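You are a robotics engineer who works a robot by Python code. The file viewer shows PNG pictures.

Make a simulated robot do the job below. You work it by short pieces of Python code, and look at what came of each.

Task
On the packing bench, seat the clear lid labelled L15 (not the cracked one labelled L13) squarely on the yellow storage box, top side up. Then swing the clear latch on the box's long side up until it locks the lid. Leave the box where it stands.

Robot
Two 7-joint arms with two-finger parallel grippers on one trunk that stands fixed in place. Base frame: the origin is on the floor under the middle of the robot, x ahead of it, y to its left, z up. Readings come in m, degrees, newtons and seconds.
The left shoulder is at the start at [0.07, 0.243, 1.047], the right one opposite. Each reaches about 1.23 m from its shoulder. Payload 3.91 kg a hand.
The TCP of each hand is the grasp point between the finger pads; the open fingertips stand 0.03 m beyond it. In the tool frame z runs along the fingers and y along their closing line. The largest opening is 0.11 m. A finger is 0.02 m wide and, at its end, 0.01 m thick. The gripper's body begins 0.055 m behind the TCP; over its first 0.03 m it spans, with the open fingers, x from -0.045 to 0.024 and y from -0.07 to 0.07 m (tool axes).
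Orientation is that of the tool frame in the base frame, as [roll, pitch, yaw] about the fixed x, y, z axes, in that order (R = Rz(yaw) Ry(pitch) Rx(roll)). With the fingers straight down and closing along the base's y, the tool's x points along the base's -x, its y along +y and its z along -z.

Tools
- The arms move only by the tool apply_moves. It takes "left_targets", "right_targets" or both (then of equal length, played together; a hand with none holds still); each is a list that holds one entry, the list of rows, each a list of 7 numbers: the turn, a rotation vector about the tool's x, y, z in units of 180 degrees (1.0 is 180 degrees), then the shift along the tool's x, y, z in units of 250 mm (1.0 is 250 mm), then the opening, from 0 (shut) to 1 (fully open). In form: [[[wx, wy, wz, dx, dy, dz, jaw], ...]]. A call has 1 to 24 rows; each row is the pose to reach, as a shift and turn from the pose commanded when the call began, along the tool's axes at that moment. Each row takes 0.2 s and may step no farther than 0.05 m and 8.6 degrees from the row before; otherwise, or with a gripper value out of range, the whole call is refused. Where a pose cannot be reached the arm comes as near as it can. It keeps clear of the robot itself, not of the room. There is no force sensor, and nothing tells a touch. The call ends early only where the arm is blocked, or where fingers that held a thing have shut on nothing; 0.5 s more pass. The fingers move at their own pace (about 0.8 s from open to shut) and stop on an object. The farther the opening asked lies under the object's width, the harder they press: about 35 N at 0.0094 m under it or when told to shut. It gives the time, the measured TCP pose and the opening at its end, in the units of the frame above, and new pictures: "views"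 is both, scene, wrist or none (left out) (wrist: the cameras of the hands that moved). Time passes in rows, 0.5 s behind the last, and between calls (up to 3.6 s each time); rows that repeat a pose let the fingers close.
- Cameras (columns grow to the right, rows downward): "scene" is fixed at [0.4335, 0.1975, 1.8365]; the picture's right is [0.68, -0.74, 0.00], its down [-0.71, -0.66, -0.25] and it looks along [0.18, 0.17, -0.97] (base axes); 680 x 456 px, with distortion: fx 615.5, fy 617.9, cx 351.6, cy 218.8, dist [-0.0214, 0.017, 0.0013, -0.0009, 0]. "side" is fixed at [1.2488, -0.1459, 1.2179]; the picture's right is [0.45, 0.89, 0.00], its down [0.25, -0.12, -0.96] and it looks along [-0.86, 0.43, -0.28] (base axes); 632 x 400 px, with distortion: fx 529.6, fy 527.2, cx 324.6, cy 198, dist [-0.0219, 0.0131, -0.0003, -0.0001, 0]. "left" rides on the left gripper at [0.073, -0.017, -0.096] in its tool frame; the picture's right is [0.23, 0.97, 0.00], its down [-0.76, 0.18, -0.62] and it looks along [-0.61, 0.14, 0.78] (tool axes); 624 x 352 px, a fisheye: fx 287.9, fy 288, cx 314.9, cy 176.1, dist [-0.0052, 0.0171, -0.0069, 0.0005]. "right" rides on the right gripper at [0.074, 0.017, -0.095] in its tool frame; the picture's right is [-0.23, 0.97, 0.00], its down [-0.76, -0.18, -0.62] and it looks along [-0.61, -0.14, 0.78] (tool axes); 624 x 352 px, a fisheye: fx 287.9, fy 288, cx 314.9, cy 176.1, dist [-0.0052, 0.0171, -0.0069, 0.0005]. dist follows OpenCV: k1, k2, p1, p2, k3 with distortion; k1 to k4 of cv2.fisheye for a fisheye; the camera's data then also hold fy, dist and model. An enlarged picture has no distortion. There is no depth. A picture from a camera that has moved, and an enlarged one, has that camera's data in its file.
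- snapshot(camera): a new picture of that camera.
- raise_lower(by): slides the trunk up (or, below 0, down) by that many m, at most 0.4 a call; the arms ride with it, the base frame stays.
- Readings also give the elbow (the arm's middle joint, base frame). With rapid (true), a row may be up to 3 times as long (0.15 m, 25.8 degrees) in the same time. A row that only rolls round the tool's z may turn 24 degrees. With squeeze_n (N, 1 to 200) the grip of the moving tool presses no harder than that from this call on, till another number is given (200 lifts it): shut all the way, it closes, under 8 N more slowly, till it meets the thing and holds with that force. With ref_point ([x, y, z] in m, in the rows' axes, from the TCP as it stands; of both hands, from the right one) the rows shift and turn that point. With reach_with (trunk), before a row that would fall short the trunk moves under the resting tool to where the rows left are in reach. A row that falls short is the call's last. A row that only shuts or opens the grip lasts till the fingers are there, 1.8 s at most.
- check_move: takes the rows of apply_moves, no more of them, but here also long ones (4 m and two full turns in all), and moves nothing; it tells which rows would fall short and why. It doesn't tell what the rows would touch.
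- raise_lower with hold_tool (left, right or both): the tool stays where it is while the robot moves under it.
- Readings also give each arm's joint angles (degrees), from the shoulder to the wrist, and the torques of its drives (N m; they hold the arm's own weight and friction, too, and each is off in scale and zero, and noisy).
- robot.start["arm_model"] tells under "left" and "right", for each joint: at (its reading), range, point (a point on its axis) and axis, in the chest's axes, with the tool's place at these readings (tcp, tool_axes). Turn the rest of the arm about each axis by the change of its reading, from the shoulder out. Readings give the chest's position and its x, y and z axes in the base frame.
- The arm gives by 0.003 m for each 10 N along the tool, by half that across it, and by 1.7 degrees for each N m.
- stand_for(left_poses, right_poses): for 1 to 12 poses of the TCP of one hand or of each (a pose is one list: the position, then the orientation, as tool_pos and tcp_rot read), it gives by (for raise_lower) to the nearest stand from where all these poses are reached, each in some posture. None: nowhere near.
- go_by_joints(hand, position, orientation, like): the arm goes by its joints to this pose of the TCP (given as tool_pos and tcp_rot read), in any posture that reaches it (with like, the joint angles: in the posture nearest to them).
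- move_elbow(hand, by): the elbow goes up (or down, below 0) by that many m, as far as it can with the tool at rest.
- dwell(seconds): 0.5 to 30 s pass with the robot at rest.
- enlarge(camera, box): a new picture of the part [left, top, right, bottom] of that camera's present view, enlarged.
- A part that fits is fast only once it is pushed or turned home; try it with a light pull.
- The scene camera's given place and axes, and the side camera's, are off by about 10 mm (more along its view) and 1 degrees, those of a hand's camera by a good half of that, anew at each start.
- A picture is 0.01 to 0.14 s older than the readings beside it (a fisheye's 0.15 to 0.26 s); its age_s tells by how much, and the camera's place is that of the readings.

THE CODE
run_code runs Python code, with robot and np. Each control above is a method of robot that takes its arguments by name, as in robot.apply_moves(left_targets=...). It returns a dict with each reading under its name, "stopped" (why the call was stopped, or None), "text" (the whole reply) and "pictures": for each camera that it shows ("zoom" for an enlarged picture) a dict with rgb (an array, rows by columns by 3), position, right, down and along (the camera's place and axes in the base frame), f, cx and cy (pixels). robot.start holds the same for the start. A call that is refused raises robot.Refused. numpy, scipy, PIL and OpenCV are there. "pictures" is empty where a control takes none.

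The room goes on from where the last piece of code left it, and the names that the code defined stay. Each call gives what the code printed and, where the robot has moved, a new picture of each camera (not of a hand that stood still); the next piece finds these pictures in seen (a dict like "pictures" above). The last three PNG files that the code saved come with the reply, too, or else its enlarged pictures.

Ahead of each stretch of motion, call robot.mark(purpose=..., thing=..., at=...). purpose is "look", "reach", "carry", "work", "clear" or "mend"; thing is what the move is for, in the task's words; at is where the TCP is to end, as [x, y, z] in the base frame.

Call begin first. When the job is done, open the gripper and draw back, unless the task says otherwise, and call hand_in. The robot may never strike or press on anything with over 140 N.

Request:
begin()

```text
The code runs in /workdir/runs/start0.
time: 0.0
left_tool_pos: [0.5342, 0.4232, 1.1512]
left_tcp_rot: [-179.9, 0.0, -180.0]
left_opening: 0.11
left_joint angles: [110.3, 74.9, -75.1, 121.8, 114.1, -115.4, 53.0]
left_joint torques: [24.16, -13.68, 15.57, -7.2, -0.04, 0.18, 0.07]
left_elbow: [0.2312, 0.7548, 1.1182]
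right_tool_pos: [0.6348, -0.0851, 1.1009]
right_tcp_rot: [-179.9, -0.1, -180.0]
right_opening: 0.1101
right_joint angles: [91.3, 35.2, -62.2, 114.3, -76.7, 115.2, -97.7]
right_joint torques: [51.38, -0.07, 20.54, -2.04, -0.27, -0.2, 0.31]
right_elbow: [0.5297, -0.5308, 1.0748]
trunk travel left (down, up): [-0.492, 0.448]
chest position: [0.0091, 0.0027, 1.0465]
chest axes: [[1.0, -0.0002, -0.0081], [0.0002, 1.0, -0.0023], [0.0081, 0.0023, 1.0]]
at 0 s; pictures: scene, right, left, side
```

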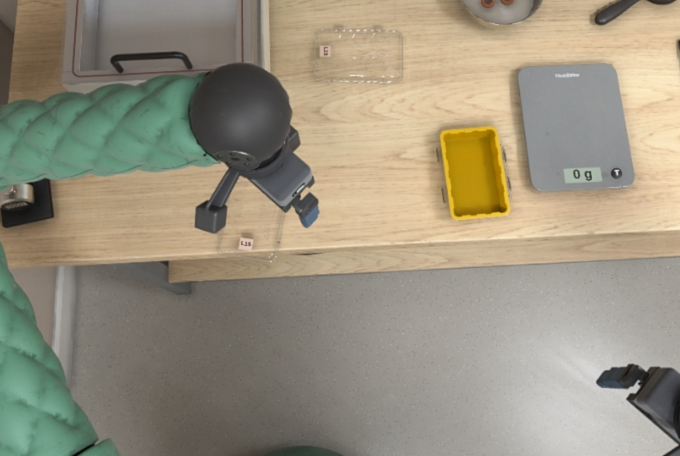

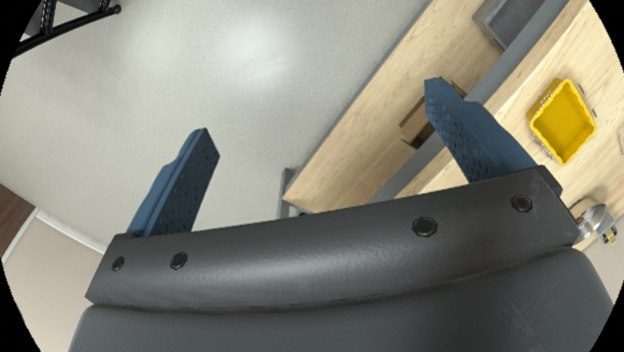

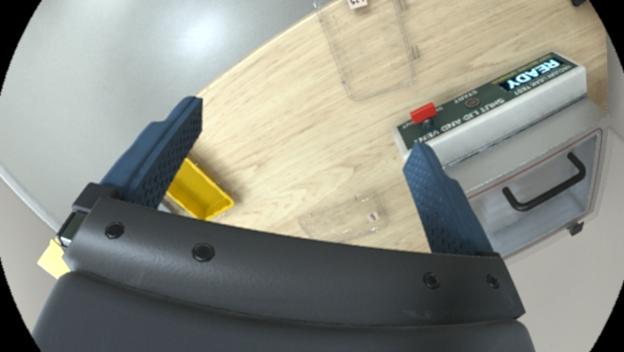

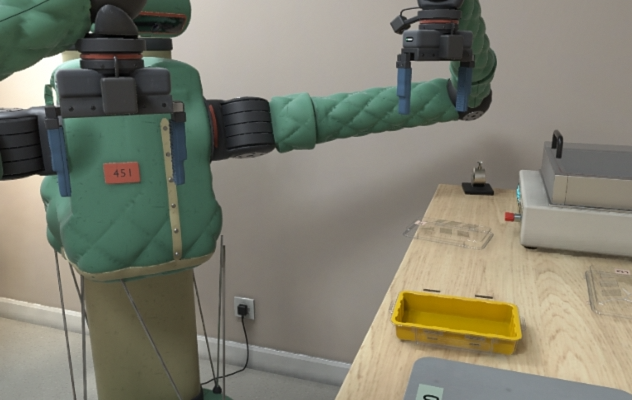

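```python
from PIL import Image
import json
print(robot.start.keys())
print(robot.start["text"])
print(robot.start["arm_model"])
for k,v in robot.start["pictures"].items():
    print(k,{a:b for a,b in v.items() if a!='rgb'})
def zoom(cam,box,name):
    r=robot.enlarge(camera=cam,box=box)
    p=r["pictures"]["zoom"]
    Image.fromarray(p["rgb"]).save(name)
    print(name,p["rgb"].shape,{a:b for a,b in p.items() if a!='rgb'})
    return p
z1=zoom("scene",[420,115,540,235],"z1.png")
z2=zoom("scene",[195,170,315,280],"z2.png")
z3=zoom("side",[380,265,540,375],"z3.png")
```

```text
dict_keys(['stopped', 'text', 'time', 'left_tool_pos', 'left_tcp_rot', 'left_opening', 'left_joint angles', 'left_joint torques', 'left_elbow', 'right_tool_pos', 'right_tcp_rot', 'right_opening', 'right_joint angles', 'right_joint torques', 'right_elbow', 'trunk travel left (down, up)', 'chest position', 'chest axes', 'pictures', 'arm_model'])
time: 0.0
left_tool_pos: [0.5342, 0.4232, 1.1512]
left_tcp_rot: [-179.9, 0.0, -180.0]
left_opening: 0.11
left_joint angles: [110.3, 74.9, -75.1, 121.8, 114.1, -115.4, 53.0]
left_joint torques: [24.16, -13.68, 15.57, -7.2, -0.04, 0.18, 0.07]
left_elbow: [0.2312, 0.7548, 1.1182]
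right_tool_pos: [0.6348, -0.0851, 1.1009]
right_tcp_rot: [-179.9, -0.1, -180.0]
right_opening: 0.1101
right_joint angles: [91.3, 35.2, -62.2, 114.3, -76.7, 115.2, -97.7]
right_joint torques: [51.38, -0.07, 20.54, -2.04, -0.27, -0.2, 0.31]
right_elbow: [0.5297, -0.5308, 1.0748]
trunk travel left (down, up): [-0.492, 0.448]
chest position: [0.0091, 0.0027, 1.0465]
chest axes: [[1.0, -0.0002, -0.0081], [0.0002, 1.0, -0.0023], [0.0081, 0.0023, 1.0]]
{'left': {'at': [110.27, 74.95, -75.09, 121.79, 114.09, -115.38, 53.02], 'range': [[-66.0, 170.0], [-23.0, 147.0], [-147.0, 147.0], [2.0, 144.0], [-164.0, 164.0], [-115.0, 115.0], [-172.0, 172.0]], 'point': [[0.0615, 0.1535, 0.0016], [0.0615, 0.2401, 0.0018], [0.1009, 0.3967, 0.0171], [0.2219, 0.7529, 0.0739], [0.3305, 0.6629, 0.1575], [0.5126, 0.4174, 0.3053], [0.5135, 0.4176, 0.2503]], 'axis': [[0.0, -1.0, -0.0023], [-0.354, -0.0021, 0.9353], [-0.2429, -0.9655, -0.0941], [0.5745, -0.065, -0.816], [-0.5364, 0.7231, -0.4352], [-0.7989, -0.6013, -0.0143], [-0.0159, -0.0027, 0.9999]], 'slides': [False, False, False, False, False, False, False], 'tcp': [0.5156, 0.4179, 0.1153], 'tool_axes': [[-0.9999, 0.0004, -0.0159], [0.0003, 1.0, 0.0027], [0.0159, 0.0027, -0.9999]]}, 'right': {'at': [91.3, 35.25, -62.25, 114.32, -76.75, 115.2, -97.75], 'range': [[-66.0, 170.0], [-23.0, 147.0], [-147.0, 147.0], [2.0, 144.0], [-164.0, 164.0], [-115.0, 115.0], [-172.0, 172.0]], 'point': [[0.0615, -0.1583, 0.0009], [0.0615, -0.2449, 0.0007], [0.1939, -0.3385, 0.0046], [0.5214, -0.5302, 0.0315], [0.5751, -0.3957, 0.1084], [0.6144, -0.0918, 0.2545], [0.6152, -0.0916, 0.1995]], 'axis': [[0.0, -1.0, -0.0023], [0.0309, 0.0023, -0.9995], [0.8163, -0.5771, 0.0239], [-0.2959, -0.3823, 0.8754], [0.1159, 0.8953, 0.4302], [-0.9907, 0.1351, -0.0141], [0.0147, 0.0031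, -0.9999]], 'slides': [False, False, False, False, False, False, False], 'tcp': [0.6172, -0.0912, 0.0645], 'tool_axes': [[-0.9999, 0.0003, -0.0147], [0.0002, 1.0, 0.0031], [0.0147, 0.0031, -0.9999]]}}
scene {'position': array([0.4335, 0.1975, 1.8365]), 'right': array([ 0.6764, -0.7366,  0.    ]), 'down': array([-0.7133, -0.655 , -0.2493]), 'along': array([ 0.1837,  0.1687, -0.9684]), 'f': 615.5, 'cx': 351.6, 'cy': 218.8, 'fy': 617.9, 'dist': array([-0.0214,  0.017 ,  0.0013, -0.0009,  0.    ]), 'model': 'radial', 'age_s': 0.078}
right {'position': array([ 0.5614, -0.0699,  1.195 ]), 'right': array([ 0.2266,  0.9739, -0.0022]), 'down': array([ 0.7632, -0.1762,  0.6216]), 'along': array([ 0.6051, -0.1426, -0.7833]), 'f': 287.9, 'cx': 314.9, 'cy': 176.1, 'fy': 288.0, 'dist': array([-0.0052,  0.0171, -0.0069,  0.0005]), 'model': 'fisheye', 'age_s': 0.192}
left {'position': array([0.4614, 0.4056, 1.2468]), 'right': array([-0.2261,  0.9741, -0.0012]), 'down': array([0.7622, 0.1775, 0.6224]), 'along': array([ 0.6065,  0.1399, -0.7826]), 'f': 287.9, 'cx': 314.9, 'cy': 176.1, 'fy': 288.0, 'dist': array([-0.0052,  0.0171, -0.0069,  0.0005]), 'model': 'fisheye', 'age_s': 0.189}
side {'position': array([ 1.2488, -0.1459,  1.2179]), 'right': array([0.4496, 0.8932, 0.    ]), 'down': array([ 0.2468, -0.1242, -0.9611]), 'along': array([-0.8585,  0.4321, -0.2763]), 'f': 529.6, 'cx': 324.6, 'cy': 198.0, 'fy': 527.2, 'dist': array([-0.0219,  0.0131, -0.0003, -0.0001,  0.    ]), 'model': 'radial', 'age_s': 0.085}
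z1.png (455, 680, 3) {'position': array([0.4335, 0.1975, 1.8365]), 'right': array([ 0.6764, -0.7366,  0.    ]), 'down': array([-0.7133, -0.655 , -0.2493]), 'along': array([ 0.1837,  0.1687, -0.9684]), 'f': 2337.4, 'cx': -149.1, 'cy': 394.2, 'age_s': 0.078}
z2.png (455, 680, 3) {'position': array([0.4335, 0.1975, 1.8365]), 'right': array([ 0.6764, -0.7366,  0.    ]), 'down': array([-0.7133, -0.655 , -0.2493]), 'along': array([ 0.1837,  0.1687, -0.9684]), 'f': 2557.0, 'cx': 741.4, 'cy': 202.2, 'age_s': 0.078}
z3.png (396, 632, 3) {'position': array([ 1.2488, -0.1459,  1.2179]), 'right': array([0.4496, 0.8932, 0.    ]), 'down': array([ 0.2468, -0.1242, -0.9611]), 'along': array([-0.8585,  0.4321, -0.2763]), 'f': 1880.9, 'cx': -167.2, 'cy': -239.3, 'age_s': 0.085}
at 0 s; pictures: z1.png, z2.png, z3.png
```

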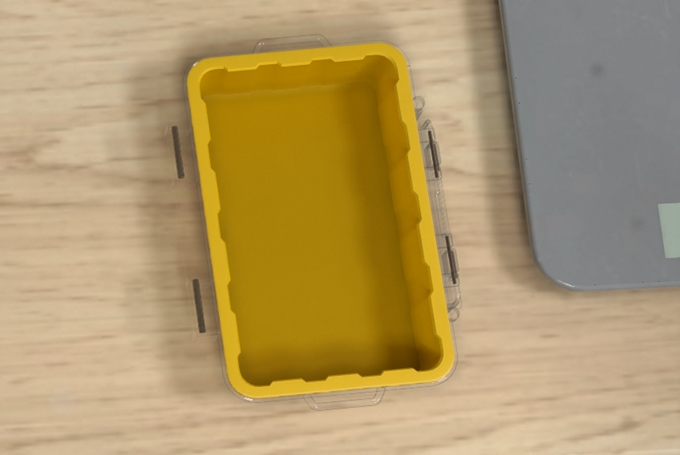

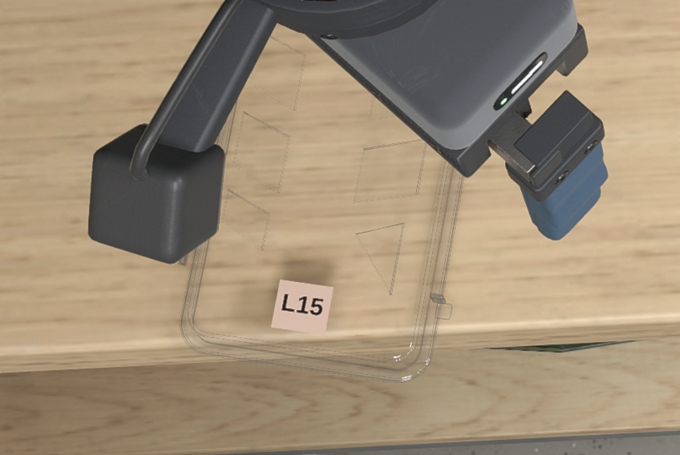

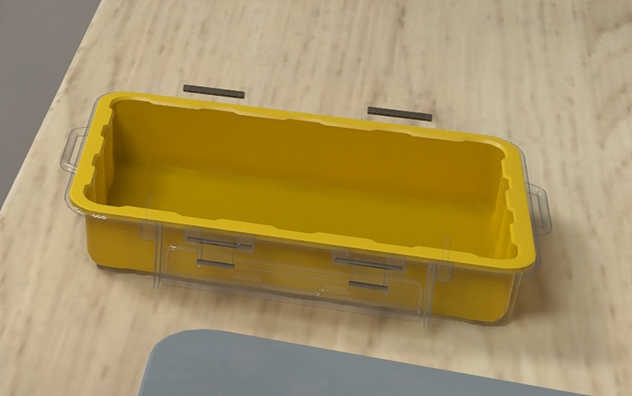

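```python
z4=zoom("side",[395,200,505,270],"z4.png")
z5=zoom("scene",[305,15,415,95],"z5.png")
z6=zoom("left",[290,0,450,110],"z6.png")
```

```text
z4.png (396, 632, 3) {'position': array([ 1.2488, -0.1459,  1.2179]), 'right': array([0.4496, 0.8932, 0.    ]), 'down': array([ 0.2468, -0.1242, -0.9611]), 'along': array([-0.8585,  0.4321, -0.2763]), 'f': 2972.2, 'cx': -389.6, 'cy': -11.3, 'age_s': 0.085}
z5.png (455, 680, 3) {'position': array([0.4335, 0.1975, 1.8365]), 'right': array([ 0.6764, -0.7366,  0.    ]), 'down': array([-0.7133, -0.655 , -0.2493]), 'along': array([ 0.1837,  0.1687, -0.9684]), 'f': 3492.6, 'cx': 291.8, 'cy': 1156.1, 'age_s': 0.078}
z6.png (624, 624, 3) {'position': array([0.4614, 0.4056, 1.2468]), 'right': array([-0.2261,  0.9741, -0.0012]), 'down': array([0.7622, 0.1775, 0.6224]), 'along': array([ 0.6065,  0.1399, -0.7826]), 'f': 905.2, 'cx': 90.0, 'cy': 765.6, 'age_s': 0.189}
at 0 s; pictures: z4.png, z5.png, z6.png
```

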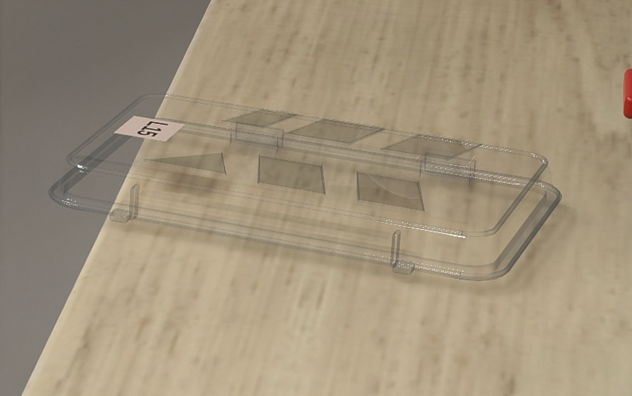

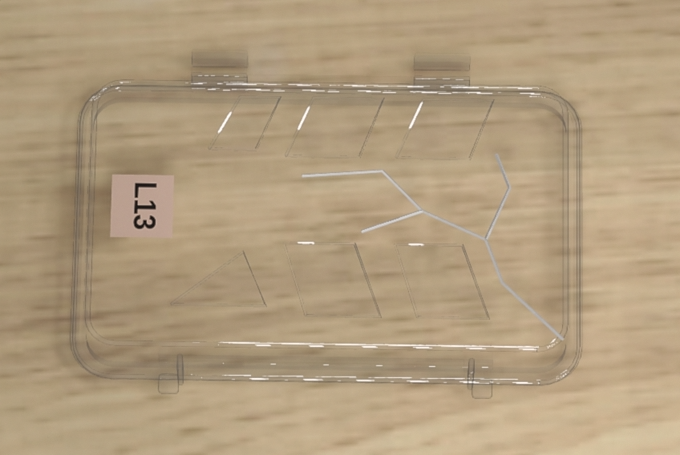

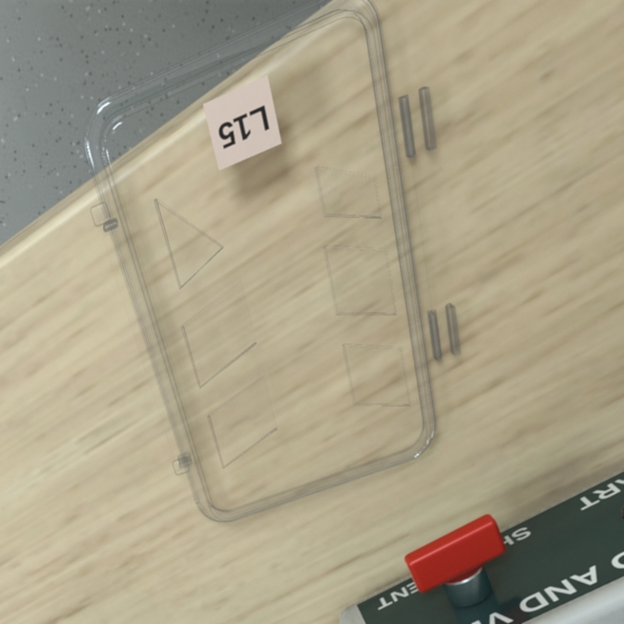

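```python
za=zoom("side",[385,280,465,350],"za.png")
zb=zoom("side",[450,290,535,365],"zb.png")
zc=zoom("scene",[470,135,530,205],"zc.png")
```

```text
za.png (396, 632, 3) {'position': array([ 1.2488, -0.1459,  1.2179]), 'right': array([0.4496, 0.8932, 0.    ]), 'down': array([ 0.2468, -0.1242, -0.9611]), 'along': array([-0.8585,  0.4321, -0.2763]), 'f': 2961.7, 'cx': -247.1, 'cy': -461.0, 'age_s': 0.085}
zb.png (396, 632, 3) {'position': array([ 1.2488, -0.1459,  1.2179]), 'right': array([0.4496, 0.8932, 0.    ]), 'down': array([ 0.2468, -0.1242, -0.9611]), 'along': array([-0.8585,  0.4321, -0.2763]), 'f': 2757.6, 'cx': -561.9, 'cy': -482.5, 'age_s': 0.085}
zc.png (455, 680, 3) {'position': array([0.4335, 0.1975, 1.8365]), 'right': array([ 0.6764, -0.7366,  0.    ]), 'down': array([-0.7133, -0.655 , -0.2493]), 'along': array([ 0.1837,  0.1687, -0.9684]), 'f': 4001.7, 'cx': -627.3, 'cy': 544.8, 'age_s': 0.078}
at 0 s; pictures: za.png, zb.png, zc.png
```

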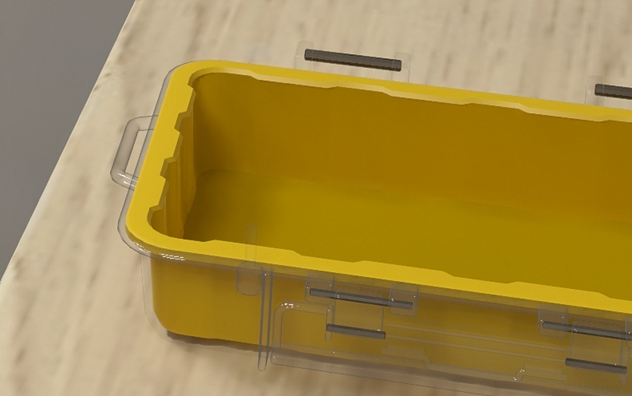

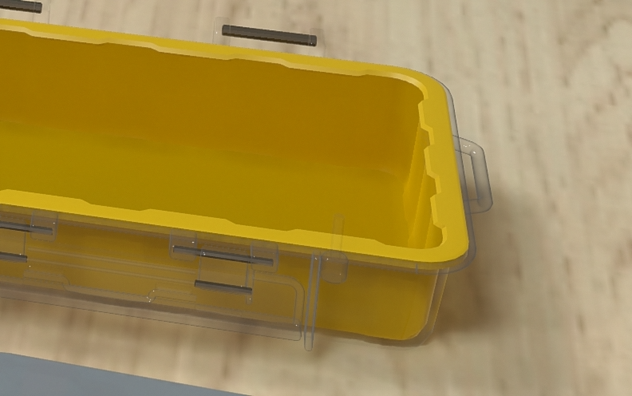

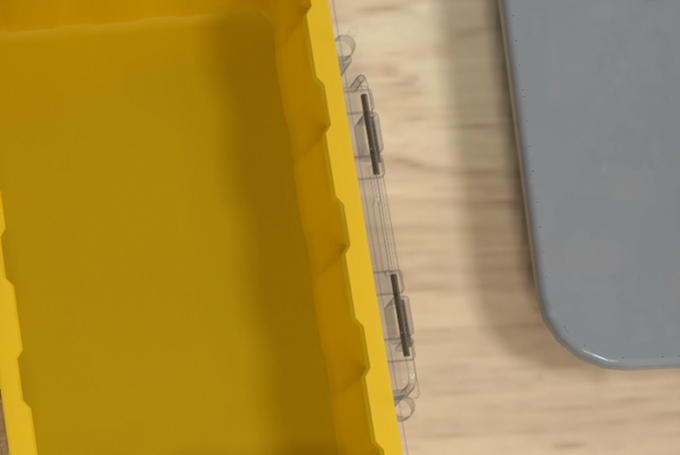

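```python
zd=zoom("right",[515,65,610,175],"zd.png")
ze=zoom("left",[150,150,250,230],"ze.png")
zf=zoom("scene",[0,0,680,300],"zf.png")
```

```text
zd.png (624, 624, 3) {'position': array([ 0.5614, -0.0699,  1.195 ]), 'right': array([ 0.2266,  0.9739, -0.0022]), 'down': array([ 0.7632, -0.1762,  0.6216]), 'along': array([ 0.6051, -0.1426, -0.7833]), 'f': 657.3, 'cx': -547.5, 'cy': 533.7, 'age_s': 0.192}
ze.png (624, 624, 3) {'position': array([0.4614, 0.4056, 1.2468]), 'right': array([-0.2261,  0.9741, -0.0012]), 'down': array([0.7622, 0.1775, 0.6224]), 'along': array([ 0.6065,  0.1399, -0.7826]), 'f': 1471.7, 'cx': 961.8, 'cy': 230.0, 'age_s': 0.189}
zf.png (455, 680, 3) {'position': array([0.4335, 0.1975, 1.8365]), 'right': array([ 0.6764, -0.7366,  0.    ]), 'down': array([-0.7133, -0.655 , -0.2493]), 'along': array([ 0.1837,  0.1687, -0.9684]), 'f': 611.3, 'cx': 351.0, 'cy': 238.0, 'age_s': 0.078}
at 0 s; pictures: zd.png, ze.png, zf.png
```

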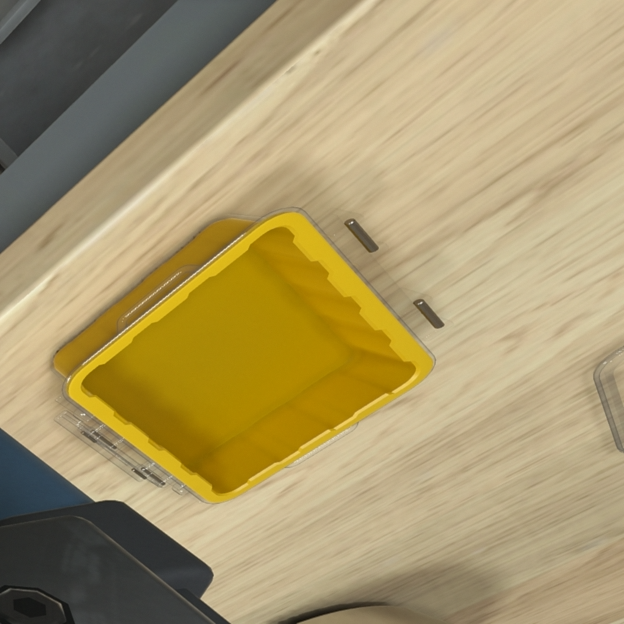

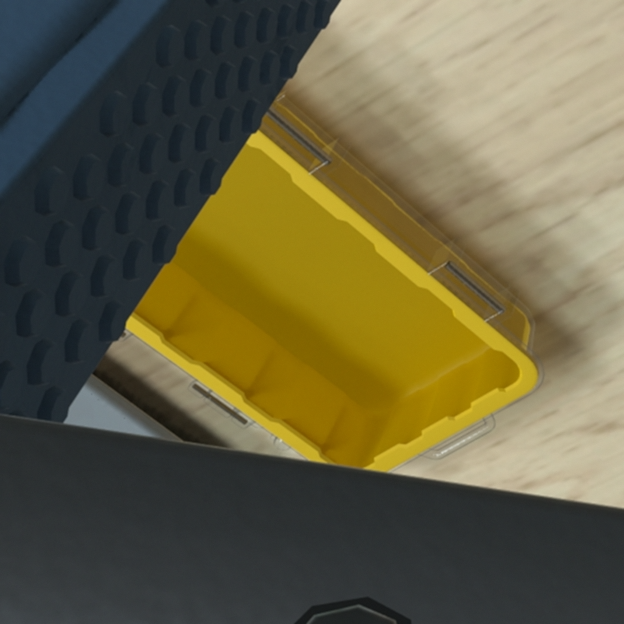

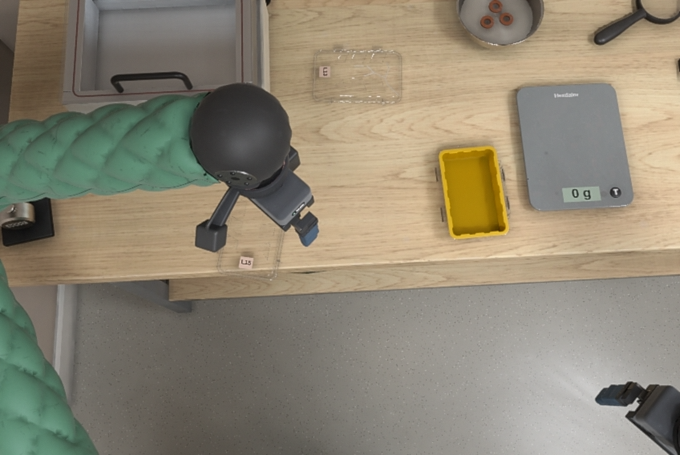

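```python
from scipy.spatial.transform import Rotation as Rot
from scipy.optimize import least_squares
import cv2
np.set_printoptions(precision=4,suppress=True,linewidth=150)
def camR(p):
    R=np.stack([p['right'],p['down'],p['along']],1)
    u,s,vt=np.linalg.svd(R); return u@vt
def ray(p,u,v):
    if p.get('model')=='fisheye':
        K=np.array([[p['f'],0,p['cx']],[0,p['fy'],p['cy']],[0,0,1]])
        xy=cv2.fisheye.undistortPoints(np.array([[[u,v]]],float),K,np.array(p['dist'],float))[0,0]
    elif p.get('model')=='radial':
        K=np.array([[p['f'],0,p['cx']],[0,p['fy'],p['cy']],[0,0,1]])
        xy=cv2.undistortPoints(np.array([[[u,v]]],float),K,np.array(p['dist'],float))[0,0]
    else:
        xy=[(u-p['cx'])/p['f'],(v-p['cy'])/p['f']]
    d=camR(p)@np.array([xy[0],xy[1],1.]); return np.array(p['position']),d/np.linalg.norm(d)
def proj(p,X):
    X=np.atleast_2d(X); c=(X-p['position'])@camR(p)
    if p.get('model')=='fisheye':
        K=np.array([[p['f'],0,p['cx']],[0,p['fy'],p['cy']],[0,0,1]])
        return cv2.fisheye.projectPoints(c[None].astype(float),np.zeros(3),np.zeros(3),K,np.array(p['dist'],float))[0][0]
    if p.get('model')=='radial':
        K=np.array([[p['f'],0,p['cx']],[0,p['fy'],p['cy']],[0,0,1]])
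        return cv2.projectPoints(c.astype(float),np.zeros(3),np.zeros(3),K,np.array(p['dist'],float))[0][:,0]
    return np.stack([p['f']*c[:,0]/c[:,2]+p['cx'],p['f']*c[:,1]/c[:,2]+p['cy']],1)
def tri(obs):
    A=np.zeros((3,3));b=np.zeros(3);rs=[]
    for p,u,v in obs:
        o,d=ray(p,u,v);M=np.eye(3)-np.outer(d,d);A+=M;b+=M@o;rs.append((o,d,M))
    X=np.linalg.solve(A,b)
    return X,[float(np.linalg.norm(M@(X-o))) for o,d,M in rs]
def onz(p,u,v,z):
    o,d=ray(p,u,v);return o+d*(z-o[2])/d[2]
F={
'hA_far':[(z1,175,127),(z3,431,118),(zd,441,326),(ze,501,312)],
'hA_near':[(z1,181,178),(z3,368,110),(zd,417,302),(ze,446,264)],
'hB_far':[(z1,195,280),(z3,244,95),(zd,375,250),(ze,328,162)],
'hB_near':[(z1,202,332),(z3,184,88),(zd,348,221)],
'lA_far':[(z1,430,130),(z3,403,269)],
'lA_near':[(z1,438,177),(z3,334,260)],
'lB_far':[(z1,448,236),(z3,253,248)],
'lB_near':[(z1,456,283),(z3,187,239)],
'lab1':[(z2,279,280),(z6,281,146),(z4,184,124)],
'lab2':[(z2,334,285),(z6,220,171),(z4,165,140)],
'lab3':[(z2,327,333),(z6,203,104),(z4,113,133)],
'lab4':[(z2,271,327),(z6,268,76),(z4,134,116)],
}
for k,o in F.items():
    X,r=tri(o);print(k,X,np.round(r,4))
```

```text
hA_far [0.7831 0.3375 0.9036] [0.0063 0.0051 0.0122 0.0066]
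hA_near [0.7678 0.3206 0.9033] [0.006  0.0047 0.0118 0.0065]
hB_far [0.7372 0.2872 0.9037] [0.0062 0.0049 0.0117 0.0059]
hB_near [0.7204 0.2727 0.8999] [0.0091 0.0029 0.0094]
lA_far [0.8611 0.2547 0.9003] [0.0035 0.0035]
lA_near [0.8471 0.2388 0.9003] [0.0034 0.0034]
lB_far [0.8299 0.2196 0.9004] [0.0029 0.0029]
lB_near [0.816  0.204  0.9005] [0.003 0.003]
lab1 [0.4713 0.4699 0.8906] [0.001  0.0019 0.0029]
lab2 [0.4832 0.4529 0.891 ] [0.0017 0.0014 0.0028]
lab3 [0.4679 0.4421 0.8904] [0.002  0.0014 0.0025]
lab4 [0.4559 0.4596 0.8903] [0.0012 0.0016 0.0024]
at 0 s; pictures: none, as the robot has not moved
```

```python
g1=zoom("side",[385,30,485,125],"g1.png")
g2=zoom("side",[30,90,200,210],"g2.png")
g3=zoom("scene",[585,345,680,420],"g3.png")
def Rof(rpy): return Rot.from_euler('xyz',rpy,degrees=True).as_matrix()
S=robot.start
for h,ps in (('left',[g1,z2]),('right',[g2,g3])):
    P=np.array(S[h+'_tool_pos']);R=Rof(S[h+'_tcp_rot'])
    pts=np.array([[x,y,0.03] for y in (-0.065,-0.055,0.055,0.065) for x in (-0.01,0.01)])
    for p in ps:
        print(h); print(np.c_[pts,proj(p,P+pts@R.T)])
```

```text
g1.png (396, 632, 3) {'position': array([ 1.2488, -0.1459,  1.2179]), 'right': array([0.4496, 0.8932, 0.    ]), 'down': array([ 0.2468, -0.1242, -0.9611]), 'along': array([-0.8585,  0.4321, -0.2763]), 'f': 2184.1, 'cx': -140.8, 'cy': 698.2, 'age_s': 0.085}
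g2.png (396, 632, 3) {'position': array([ 1.2488, -0.1459,  1.2179]), 'right': array([0.4496, 0.8932, 0.    ]), 'down': array([ 0.2468, -0.1242, -0.9611]), 'along': array([-0.8585,  0.4321, -0.2763]), 'f': 1728.7, 'cx': 1003.1, 'cy': 356.0, 'age_s': 0.085}
g3.png (455, 680, 3) {'position': array([0.4335, 0.1975, 1.8365]), 'right': array([ 0.6764, -0.7366,  0.    ]), 'down': array([-0.7133, -0.655 , -0.2493]), 'along': array([ 0.1837,  0.1687, -0.9684]), 'f': 3723.6, 'cx': -1368.6, 'cy': -762.5, 'age_s': 0.078}
left
[[ -0.01    -0.065    0.03   202.3519 328.7557]
 [  0.01    -0.065    0.03   172.8883 323.635 ]
 [ -0.01    -0.055    0.03   223.4659 327.4928]
 [  0.01    -0.055    0.03   193.7324 322.4224]
 [ -0.01     0.055    0.03   442.3431 314.4013]
 [  0.01     0.055    0.03   410.0584 309.8384]
 [ -0.01     0.065    0.03   461.1004 313.2794]
 [  0.01     0.065    0.03   428.6181 308.7587]]
left
[[  -0.01     -0.065     0.03    591.2672  181.9858]
 [   0.01     -0.065     0.03    543.544   231.4242]
 [  -0.01     -0.055     0.03    566.2199  159.467 ]
 [   0.01     -0.055     0.03    518.4822  208.6792]
 [  -0.01      0.055     0.03    298.1063  -81.5816]
 [   0.01      0.055     0.03    250.2492  -34.758 ]
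 [  -0.01      0.065     0.03    274.3861 -102.9074]
 [   0.01      0.065     0.03    226.5216  -56.2922]]
right
[[ -0.01    -0.065    0.03   148.906  333.1674]
 [  0.01    -0.065    0.03   147.3625 318.8954]
 [ -0.01    -0.055    0.03   182.9787 329.5717]
 [  0.01    -0.055    0.03   180.4366 315.513 ]
 [ -0.01     0.055    0.03   525.8431 293.3891]
 [  0.01     0.055    0.03   514.1013 281.3896]
 [ -0.01     0.065    0.03   554.3754 290.3781]
 [  0.01     0.065    0.03   541.9379 278.5428]]
right
[[ -0.01    -0.065    0.03   690.4029 620.2028]
 [  0.01    -0.065    0.03   630.8616 701.3058]
 [ -0.01    -0.055    0.03   647.6281 583.2433]
 [  0.01    -0.055    0.03   588.0075 663.9639]
 [ -0.01     0.055    0.03   190.0701 187.8907]
 [  0.01     0.055    0.03   129.6651 264.577 ]
 [ -0.01     0.065    0.03   149.6174 152.9375]
 [  0.01     0.065    0.03    89.1488 229.2722]]
at 0 s; pictures: g1.png, g2.png, g3.png
```

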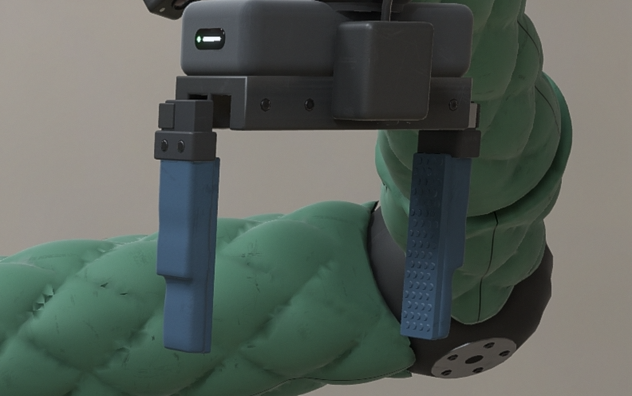

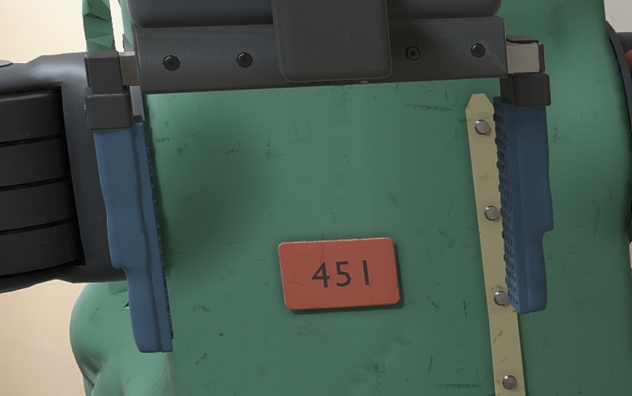

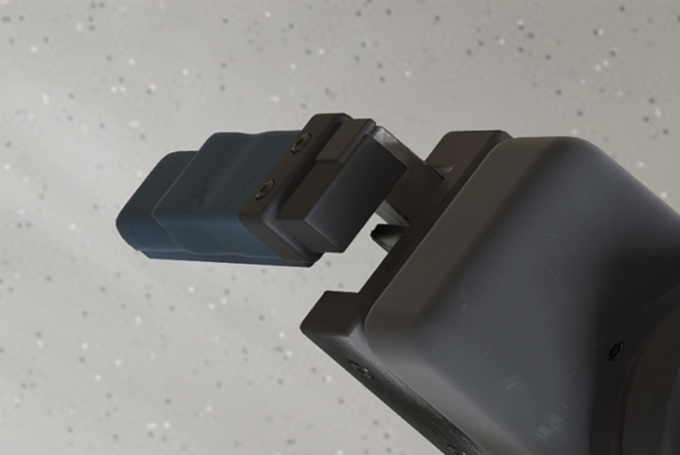

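```python
g4=zoom("left",[160,80,230,150],"g4.png")
g5=zoom("left",[385,125,455,195],"g5.png")
g6=zoom("left",[380,40,600,170],"g6.png")
for h,ps in (('left',[g4,g5]),):
    P=np.array(S[h+'_tool_pos']);R=Rof(S[h+'_tcp_rot'])
    pts=np.array([[x,y,0.03] for y in (-0.065,-0.055,0.055,0.065) for x in (-0.01,0.01)])
    for p in ps:
        print(h); print(np.c_[pts,proj(p,P+pts@R.T)])
```

```text
g4.png (624, 624, 3) {'position': array([0.4614, 0.4056, 1.2468]), 'right': array([-0.2261,  0.9741, -0.0012]), 'down': array([0.7622, 0.1775, 0.6224]), 'along': array([ 0.6065,  0.1399, -0.7826]), 'f': 1958.9, 'cx': 1220.7, 'cy': 782.2, 'age_s': 0.189}
g5.png (624, 624, 3) {'position': array([0.4614, 0.4056, 1.2468]), 'right': array([-0.2261,  0.9741, -0.0012]), 'down': array([0.7622, 0.1775, 0.6224]), 'along': array([ 0.6065,  0.1399, -0.7826]), 'f': 2175.6, 'cx': -541.6, 'cy': 446.4, 'age_s': 0.189}
g6.png (624, 624, 3) {'position': array([0.4614, 0.4056, 1.2468]), 'right': array([-0.2261,  0.9741, -0.0012]), 'down': array([0.7622, 0.1775, 0.6224]), 'along': array([ 0.6065,  0.1399, -0.7826]), 'f': 416.9, 'cx': -96.1, 'cy': 488.0, 'age_s': 0.189}
left
[[  -0.01     -0.065     0.03    325.4706  458.5985]
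 [   0.01     -0.065     0.03    310.0208  198.0182]
 [  -0.01     -0.055     0.03    467.544   485.9343]
 [   0.01     -0.055     0.03    465.409   230.6914]
 [  -0.01      0.055     0.03   1863.5052  754.5257]
 [   0.01      0.055     0.03   1977.0981  548.5519]
 [  -0.01      0.065     0.03   1976.9817  776.3593]
 [   0.01      0.065     0.03   2098.7902  574.1399]]
left
[[   -0.01      -0.065      0.03   -1535.8626    87.0006]
 [    0.01      -0.065      0.03   -1553.0216  -202.406 ]
 [   -0.01      -0.055      0.03   -1378.0726   117.3604]
 [    0.01      -0.055      0.03   -1380.4437  -166.1183]
 [   -0.01       0.055      0.03     172.3145   415.6643]
 [    0.01       0.055      0.03     298.4733   186.905 ]
 [   -0.01       0.065      0.03     298.3441   439.9132]
 [    0.01       0.065      0.03     433.6275   215.3236]]
at 0 s; pictures: g4.png, g5.png, g6.png
```

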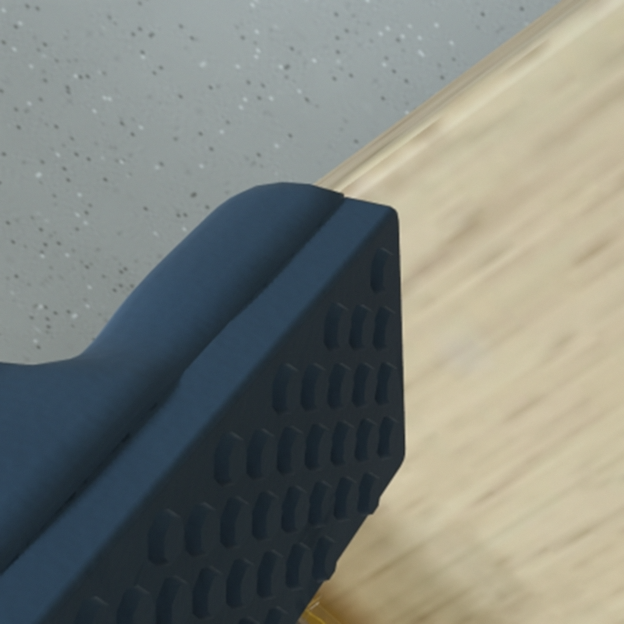

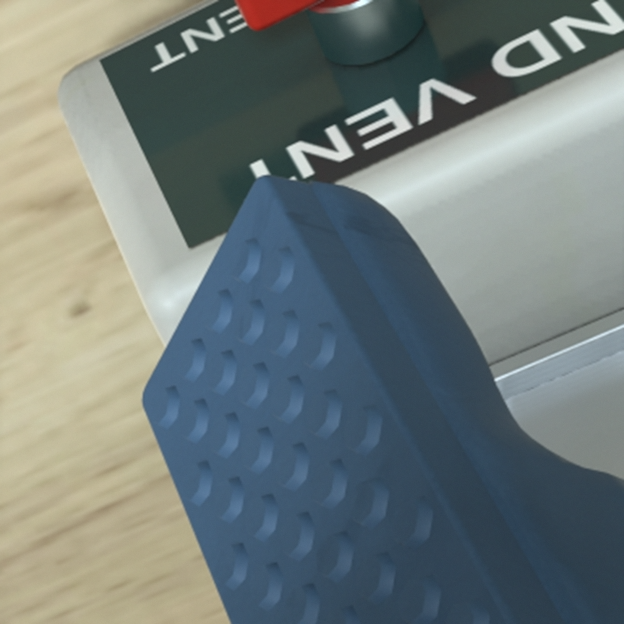

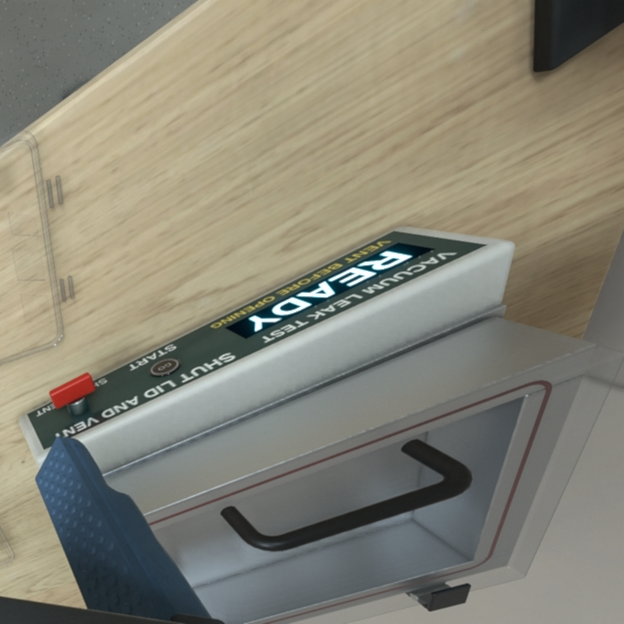

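```python
g7=zoom("right",[170,110,240,180],"g7.png")
g8=zoom("right",[400,60,470,130],"g8.png")
g9=zoom("side",[330,170,632,400],"g9.png")
for h,ps in (('right',[g7,g8]),):
    P=np.array(S[h+'_tool_pos']);R=Rof(S[h+'_tcp_rot'])
    pts=np.array([[x,y,0.03] for y in (-0.065,-0.055,0.055,0.065) for x in (-0.01,0.01)])
    for p in ps:
        print(h); print(np.c_[pts,proj(p,P+pts@R.T)])
```

```text
g7.png (624, 624, 3) {'position': array([ 0.5614, -0.0699,  1.195 ]), 'right': array([ 0.2266,  0.9739, -0.0022]), 'down': array([ 0.7632, -0.1762,  0.6216]), 'along': array([ 0.6051, -0.1426, -0.7833]), 'f': 2109.8, 'cx': 1185.6, 'cy': 566.3, 'age_s': 0.192}
g8.png (624, 624, 3) {'position': array([ 0.5614, -0.0699,  1.195 ]), 'right': array([ 0.2266,  0.9739, -0.0022]), 'down': array([ 0.7632, -0.1762,  0.6216]), 'along': array([ 0.6051, -0.1426, -0.7833]), 'f': 1889.9, 'cx': -581.1, 'cy': 920.2, 'age_s': 0.192}
g9.png (396, 632, 3) {'position': array([ 1.2488, -0.1459,  1.2179]), 'right': array([0.4496, 0.8932, 0.    ]), 'down': array([ 0.2468, -0.1242, -0.9611]), 'along': array([-0.8585,  0.4321, -0.2763]), 'f': 900.1, 'cx': 72.1, 'cy': 47.9, 'age_s': 0.085}
right
[[  -0.01     -0.065     0.03    402.7458  575.1473]
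 [   0.01     -0.065     0.03    272.9864  356.9237]
 [  -0.01     -0.055     0.03    526.1234  551.4931]
 [   0.01     -0.055     0.03    405.3916  329.1789]
 [  -0.01      0.055     0.03   2045.159   260.2614]
 [   0.01      0.055     0.03   2051.7931  -15.8158]
 [  -0.01      0.065     0.03   2199.8905  230.5961]
 [   0.01      0.065     0.03   2221.2001  -51.3141]]
right
[[   -0.01      -0.065      0.03   -1282.359    928.1251]
 [    0.01      -0.065      0.03   -1398.5938   732.6466]
 [   -0.01      -0.055      0.03   -1171.8408   906.9364]
 [    0.01      -0.055      0.03   -1279.9889   707.7936]
 [   -0.01       0.055      0.03     188.869    646.0592]
 [    0.01       0.055      0.03     194.8116   398.7569]
 [   -0.01       0.065      0.03     327.4731   619.4858]
 [    0.01       0.065      0.03     346.5617   366.9585]]
at 0 s; pictures: g7.png, g8.png, g9.png
```

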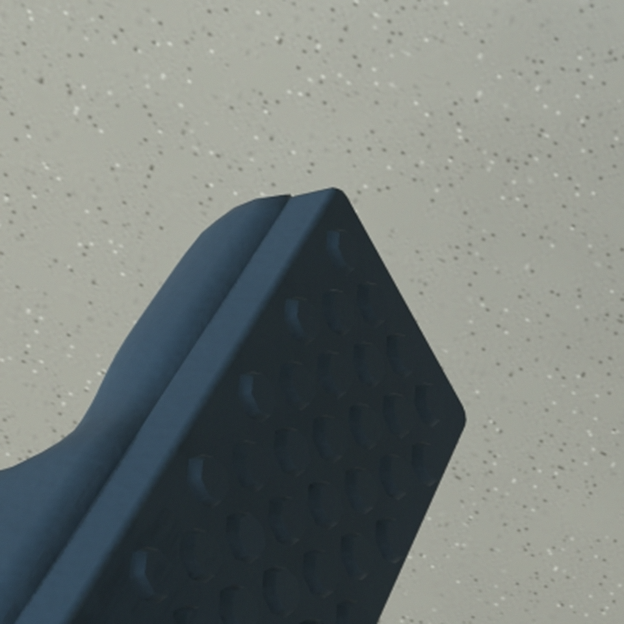

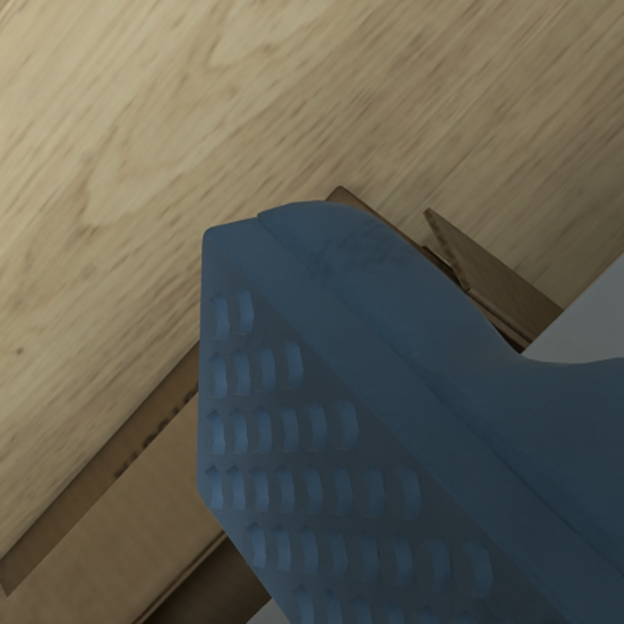

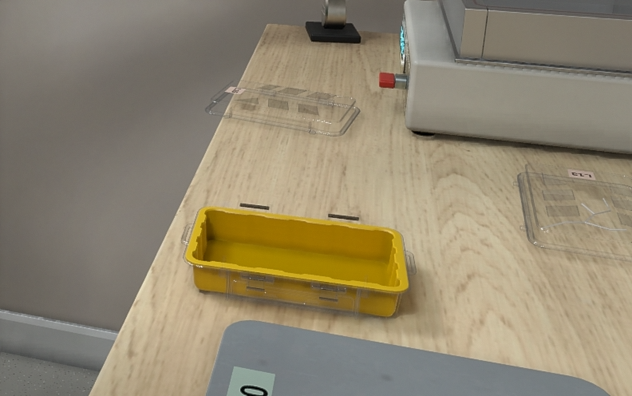

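```python
t1=zoom("side",[570,255,632,320],"t1.png")
t2=zoom("left",[295,180,405,255],"t2.png")
t3=zoom("side",[395,350,475,400],"t3.png")
```

```text
t1.png (396, 632, 3) {'position': array([ 1.2488, -0.1459,  1.2179]), 'right': array([0.4496, 0.8932, 0.    ]), 'down': array([ 0.2468, -0.1242, -0.9611]), 'along': array([-0.8585,  0.4321, -0.2763]), 'f': 3178.4, 'cx': -1344.6, 'cy': -345.5, 'age_s': 0.085}
t2.png (624, 624, 3) {'position': array([0.4614, 0.4056, 1.2468]), 'right': array([-0.2261,  0.9741, -0.0012]), 'down': array([0.7622, 0.1775, 0.6224]), 'along': array([ 0.6065,  0.1399, -0.7826]), 'f': 1546.7, 'cx': 109.7, 'cy': 76.5, 'age_s': 0.189}
t3.png (396, 632, 3) {'position': array([ 1.2488, -0.1459,  1.2179]), 'right': array([0.4496, 0.8932, 0.    ]), 'down': array([ 0.2468, -0.1242, -0.9611]), 'along': array([-0.8585,  0.4321, -0.2763]), 'f': 4118.4, 'cx': -546.2, 'cy': -1190.0, 'age_s': 0.085}
at 0 s; pictures: t1.png, t2.png, t3.png
```

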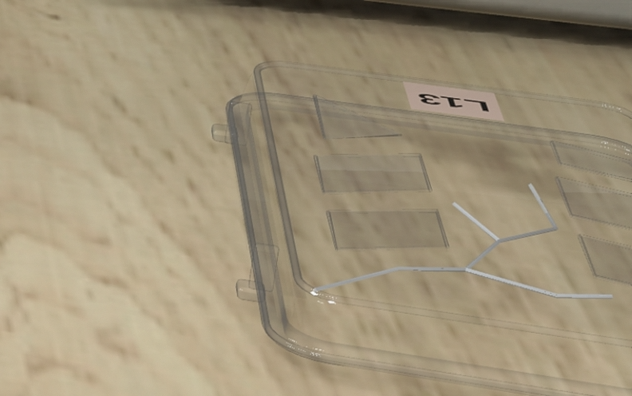

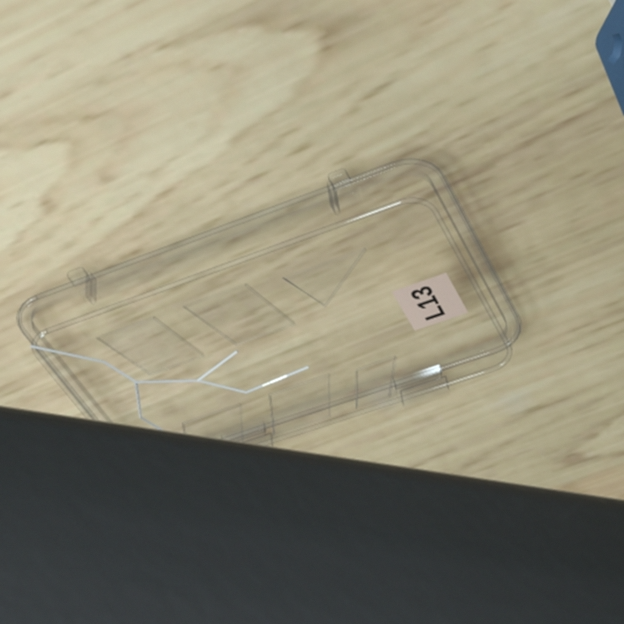

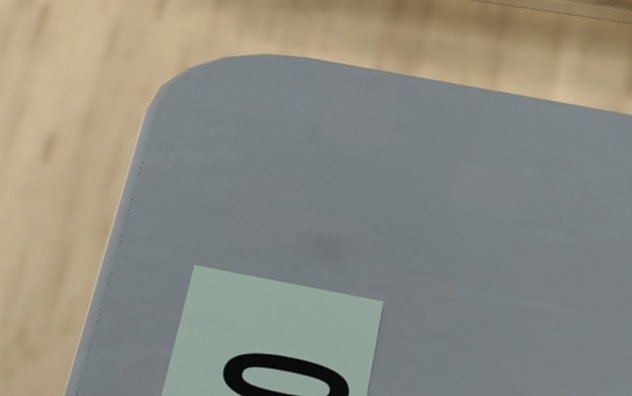

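```python
t4=zoom("scene",[520,140,640,205],"t4.png")
t5=zoom("scene",[0,165,90,275],"t5.png")
t6=zoom("side",[425,150,535,230],"t6.png")
```

```text
t4.png (455, 680, 3) {'position': array([0.4335, 0.1975, 1.8365]), 'right': array([ 0.6764, -0.7366,  0.    ]), 'down': array([-0.7133, -0.655 , -0.2493]), 'along': array([ 0.1837,  0.1687, -0.9684]), 'f': 3450.8, 'cx': -946.5, 'cy': 488.2, 'age_s': 0.078}
t5.png (455, 680, 3) {'position': array([0.4335, 0.1975, 1.8365]), 'right': array([ 0.6764, -0.7366,  0.    ]), 'down': array([-0.7133, -0.655 , -0.2493]), 'along': array([ 0.1837,  0.1687, -0.9684]), 'f': 2547.1, 'cx': 1480.9, 'cy': 223.8, 'age_s': 0.078}
t6.png (396, 632, 3) {'position': array([ 1.2488, -0.1459,  1.2179]), 'right': array([0.4496, 0.8932, 0.    ]), 'down': array([ 0.2468, -0.1242, -0.9611]), 'along': array([-0.8585,  0.4321, -0.2763]), 'f': 2601.1, 'cx': -449.1, 'cy': 237.2, 'age_s': 0.085}
at 0 s; pictures: t4.png, t5.png, t6.png
```

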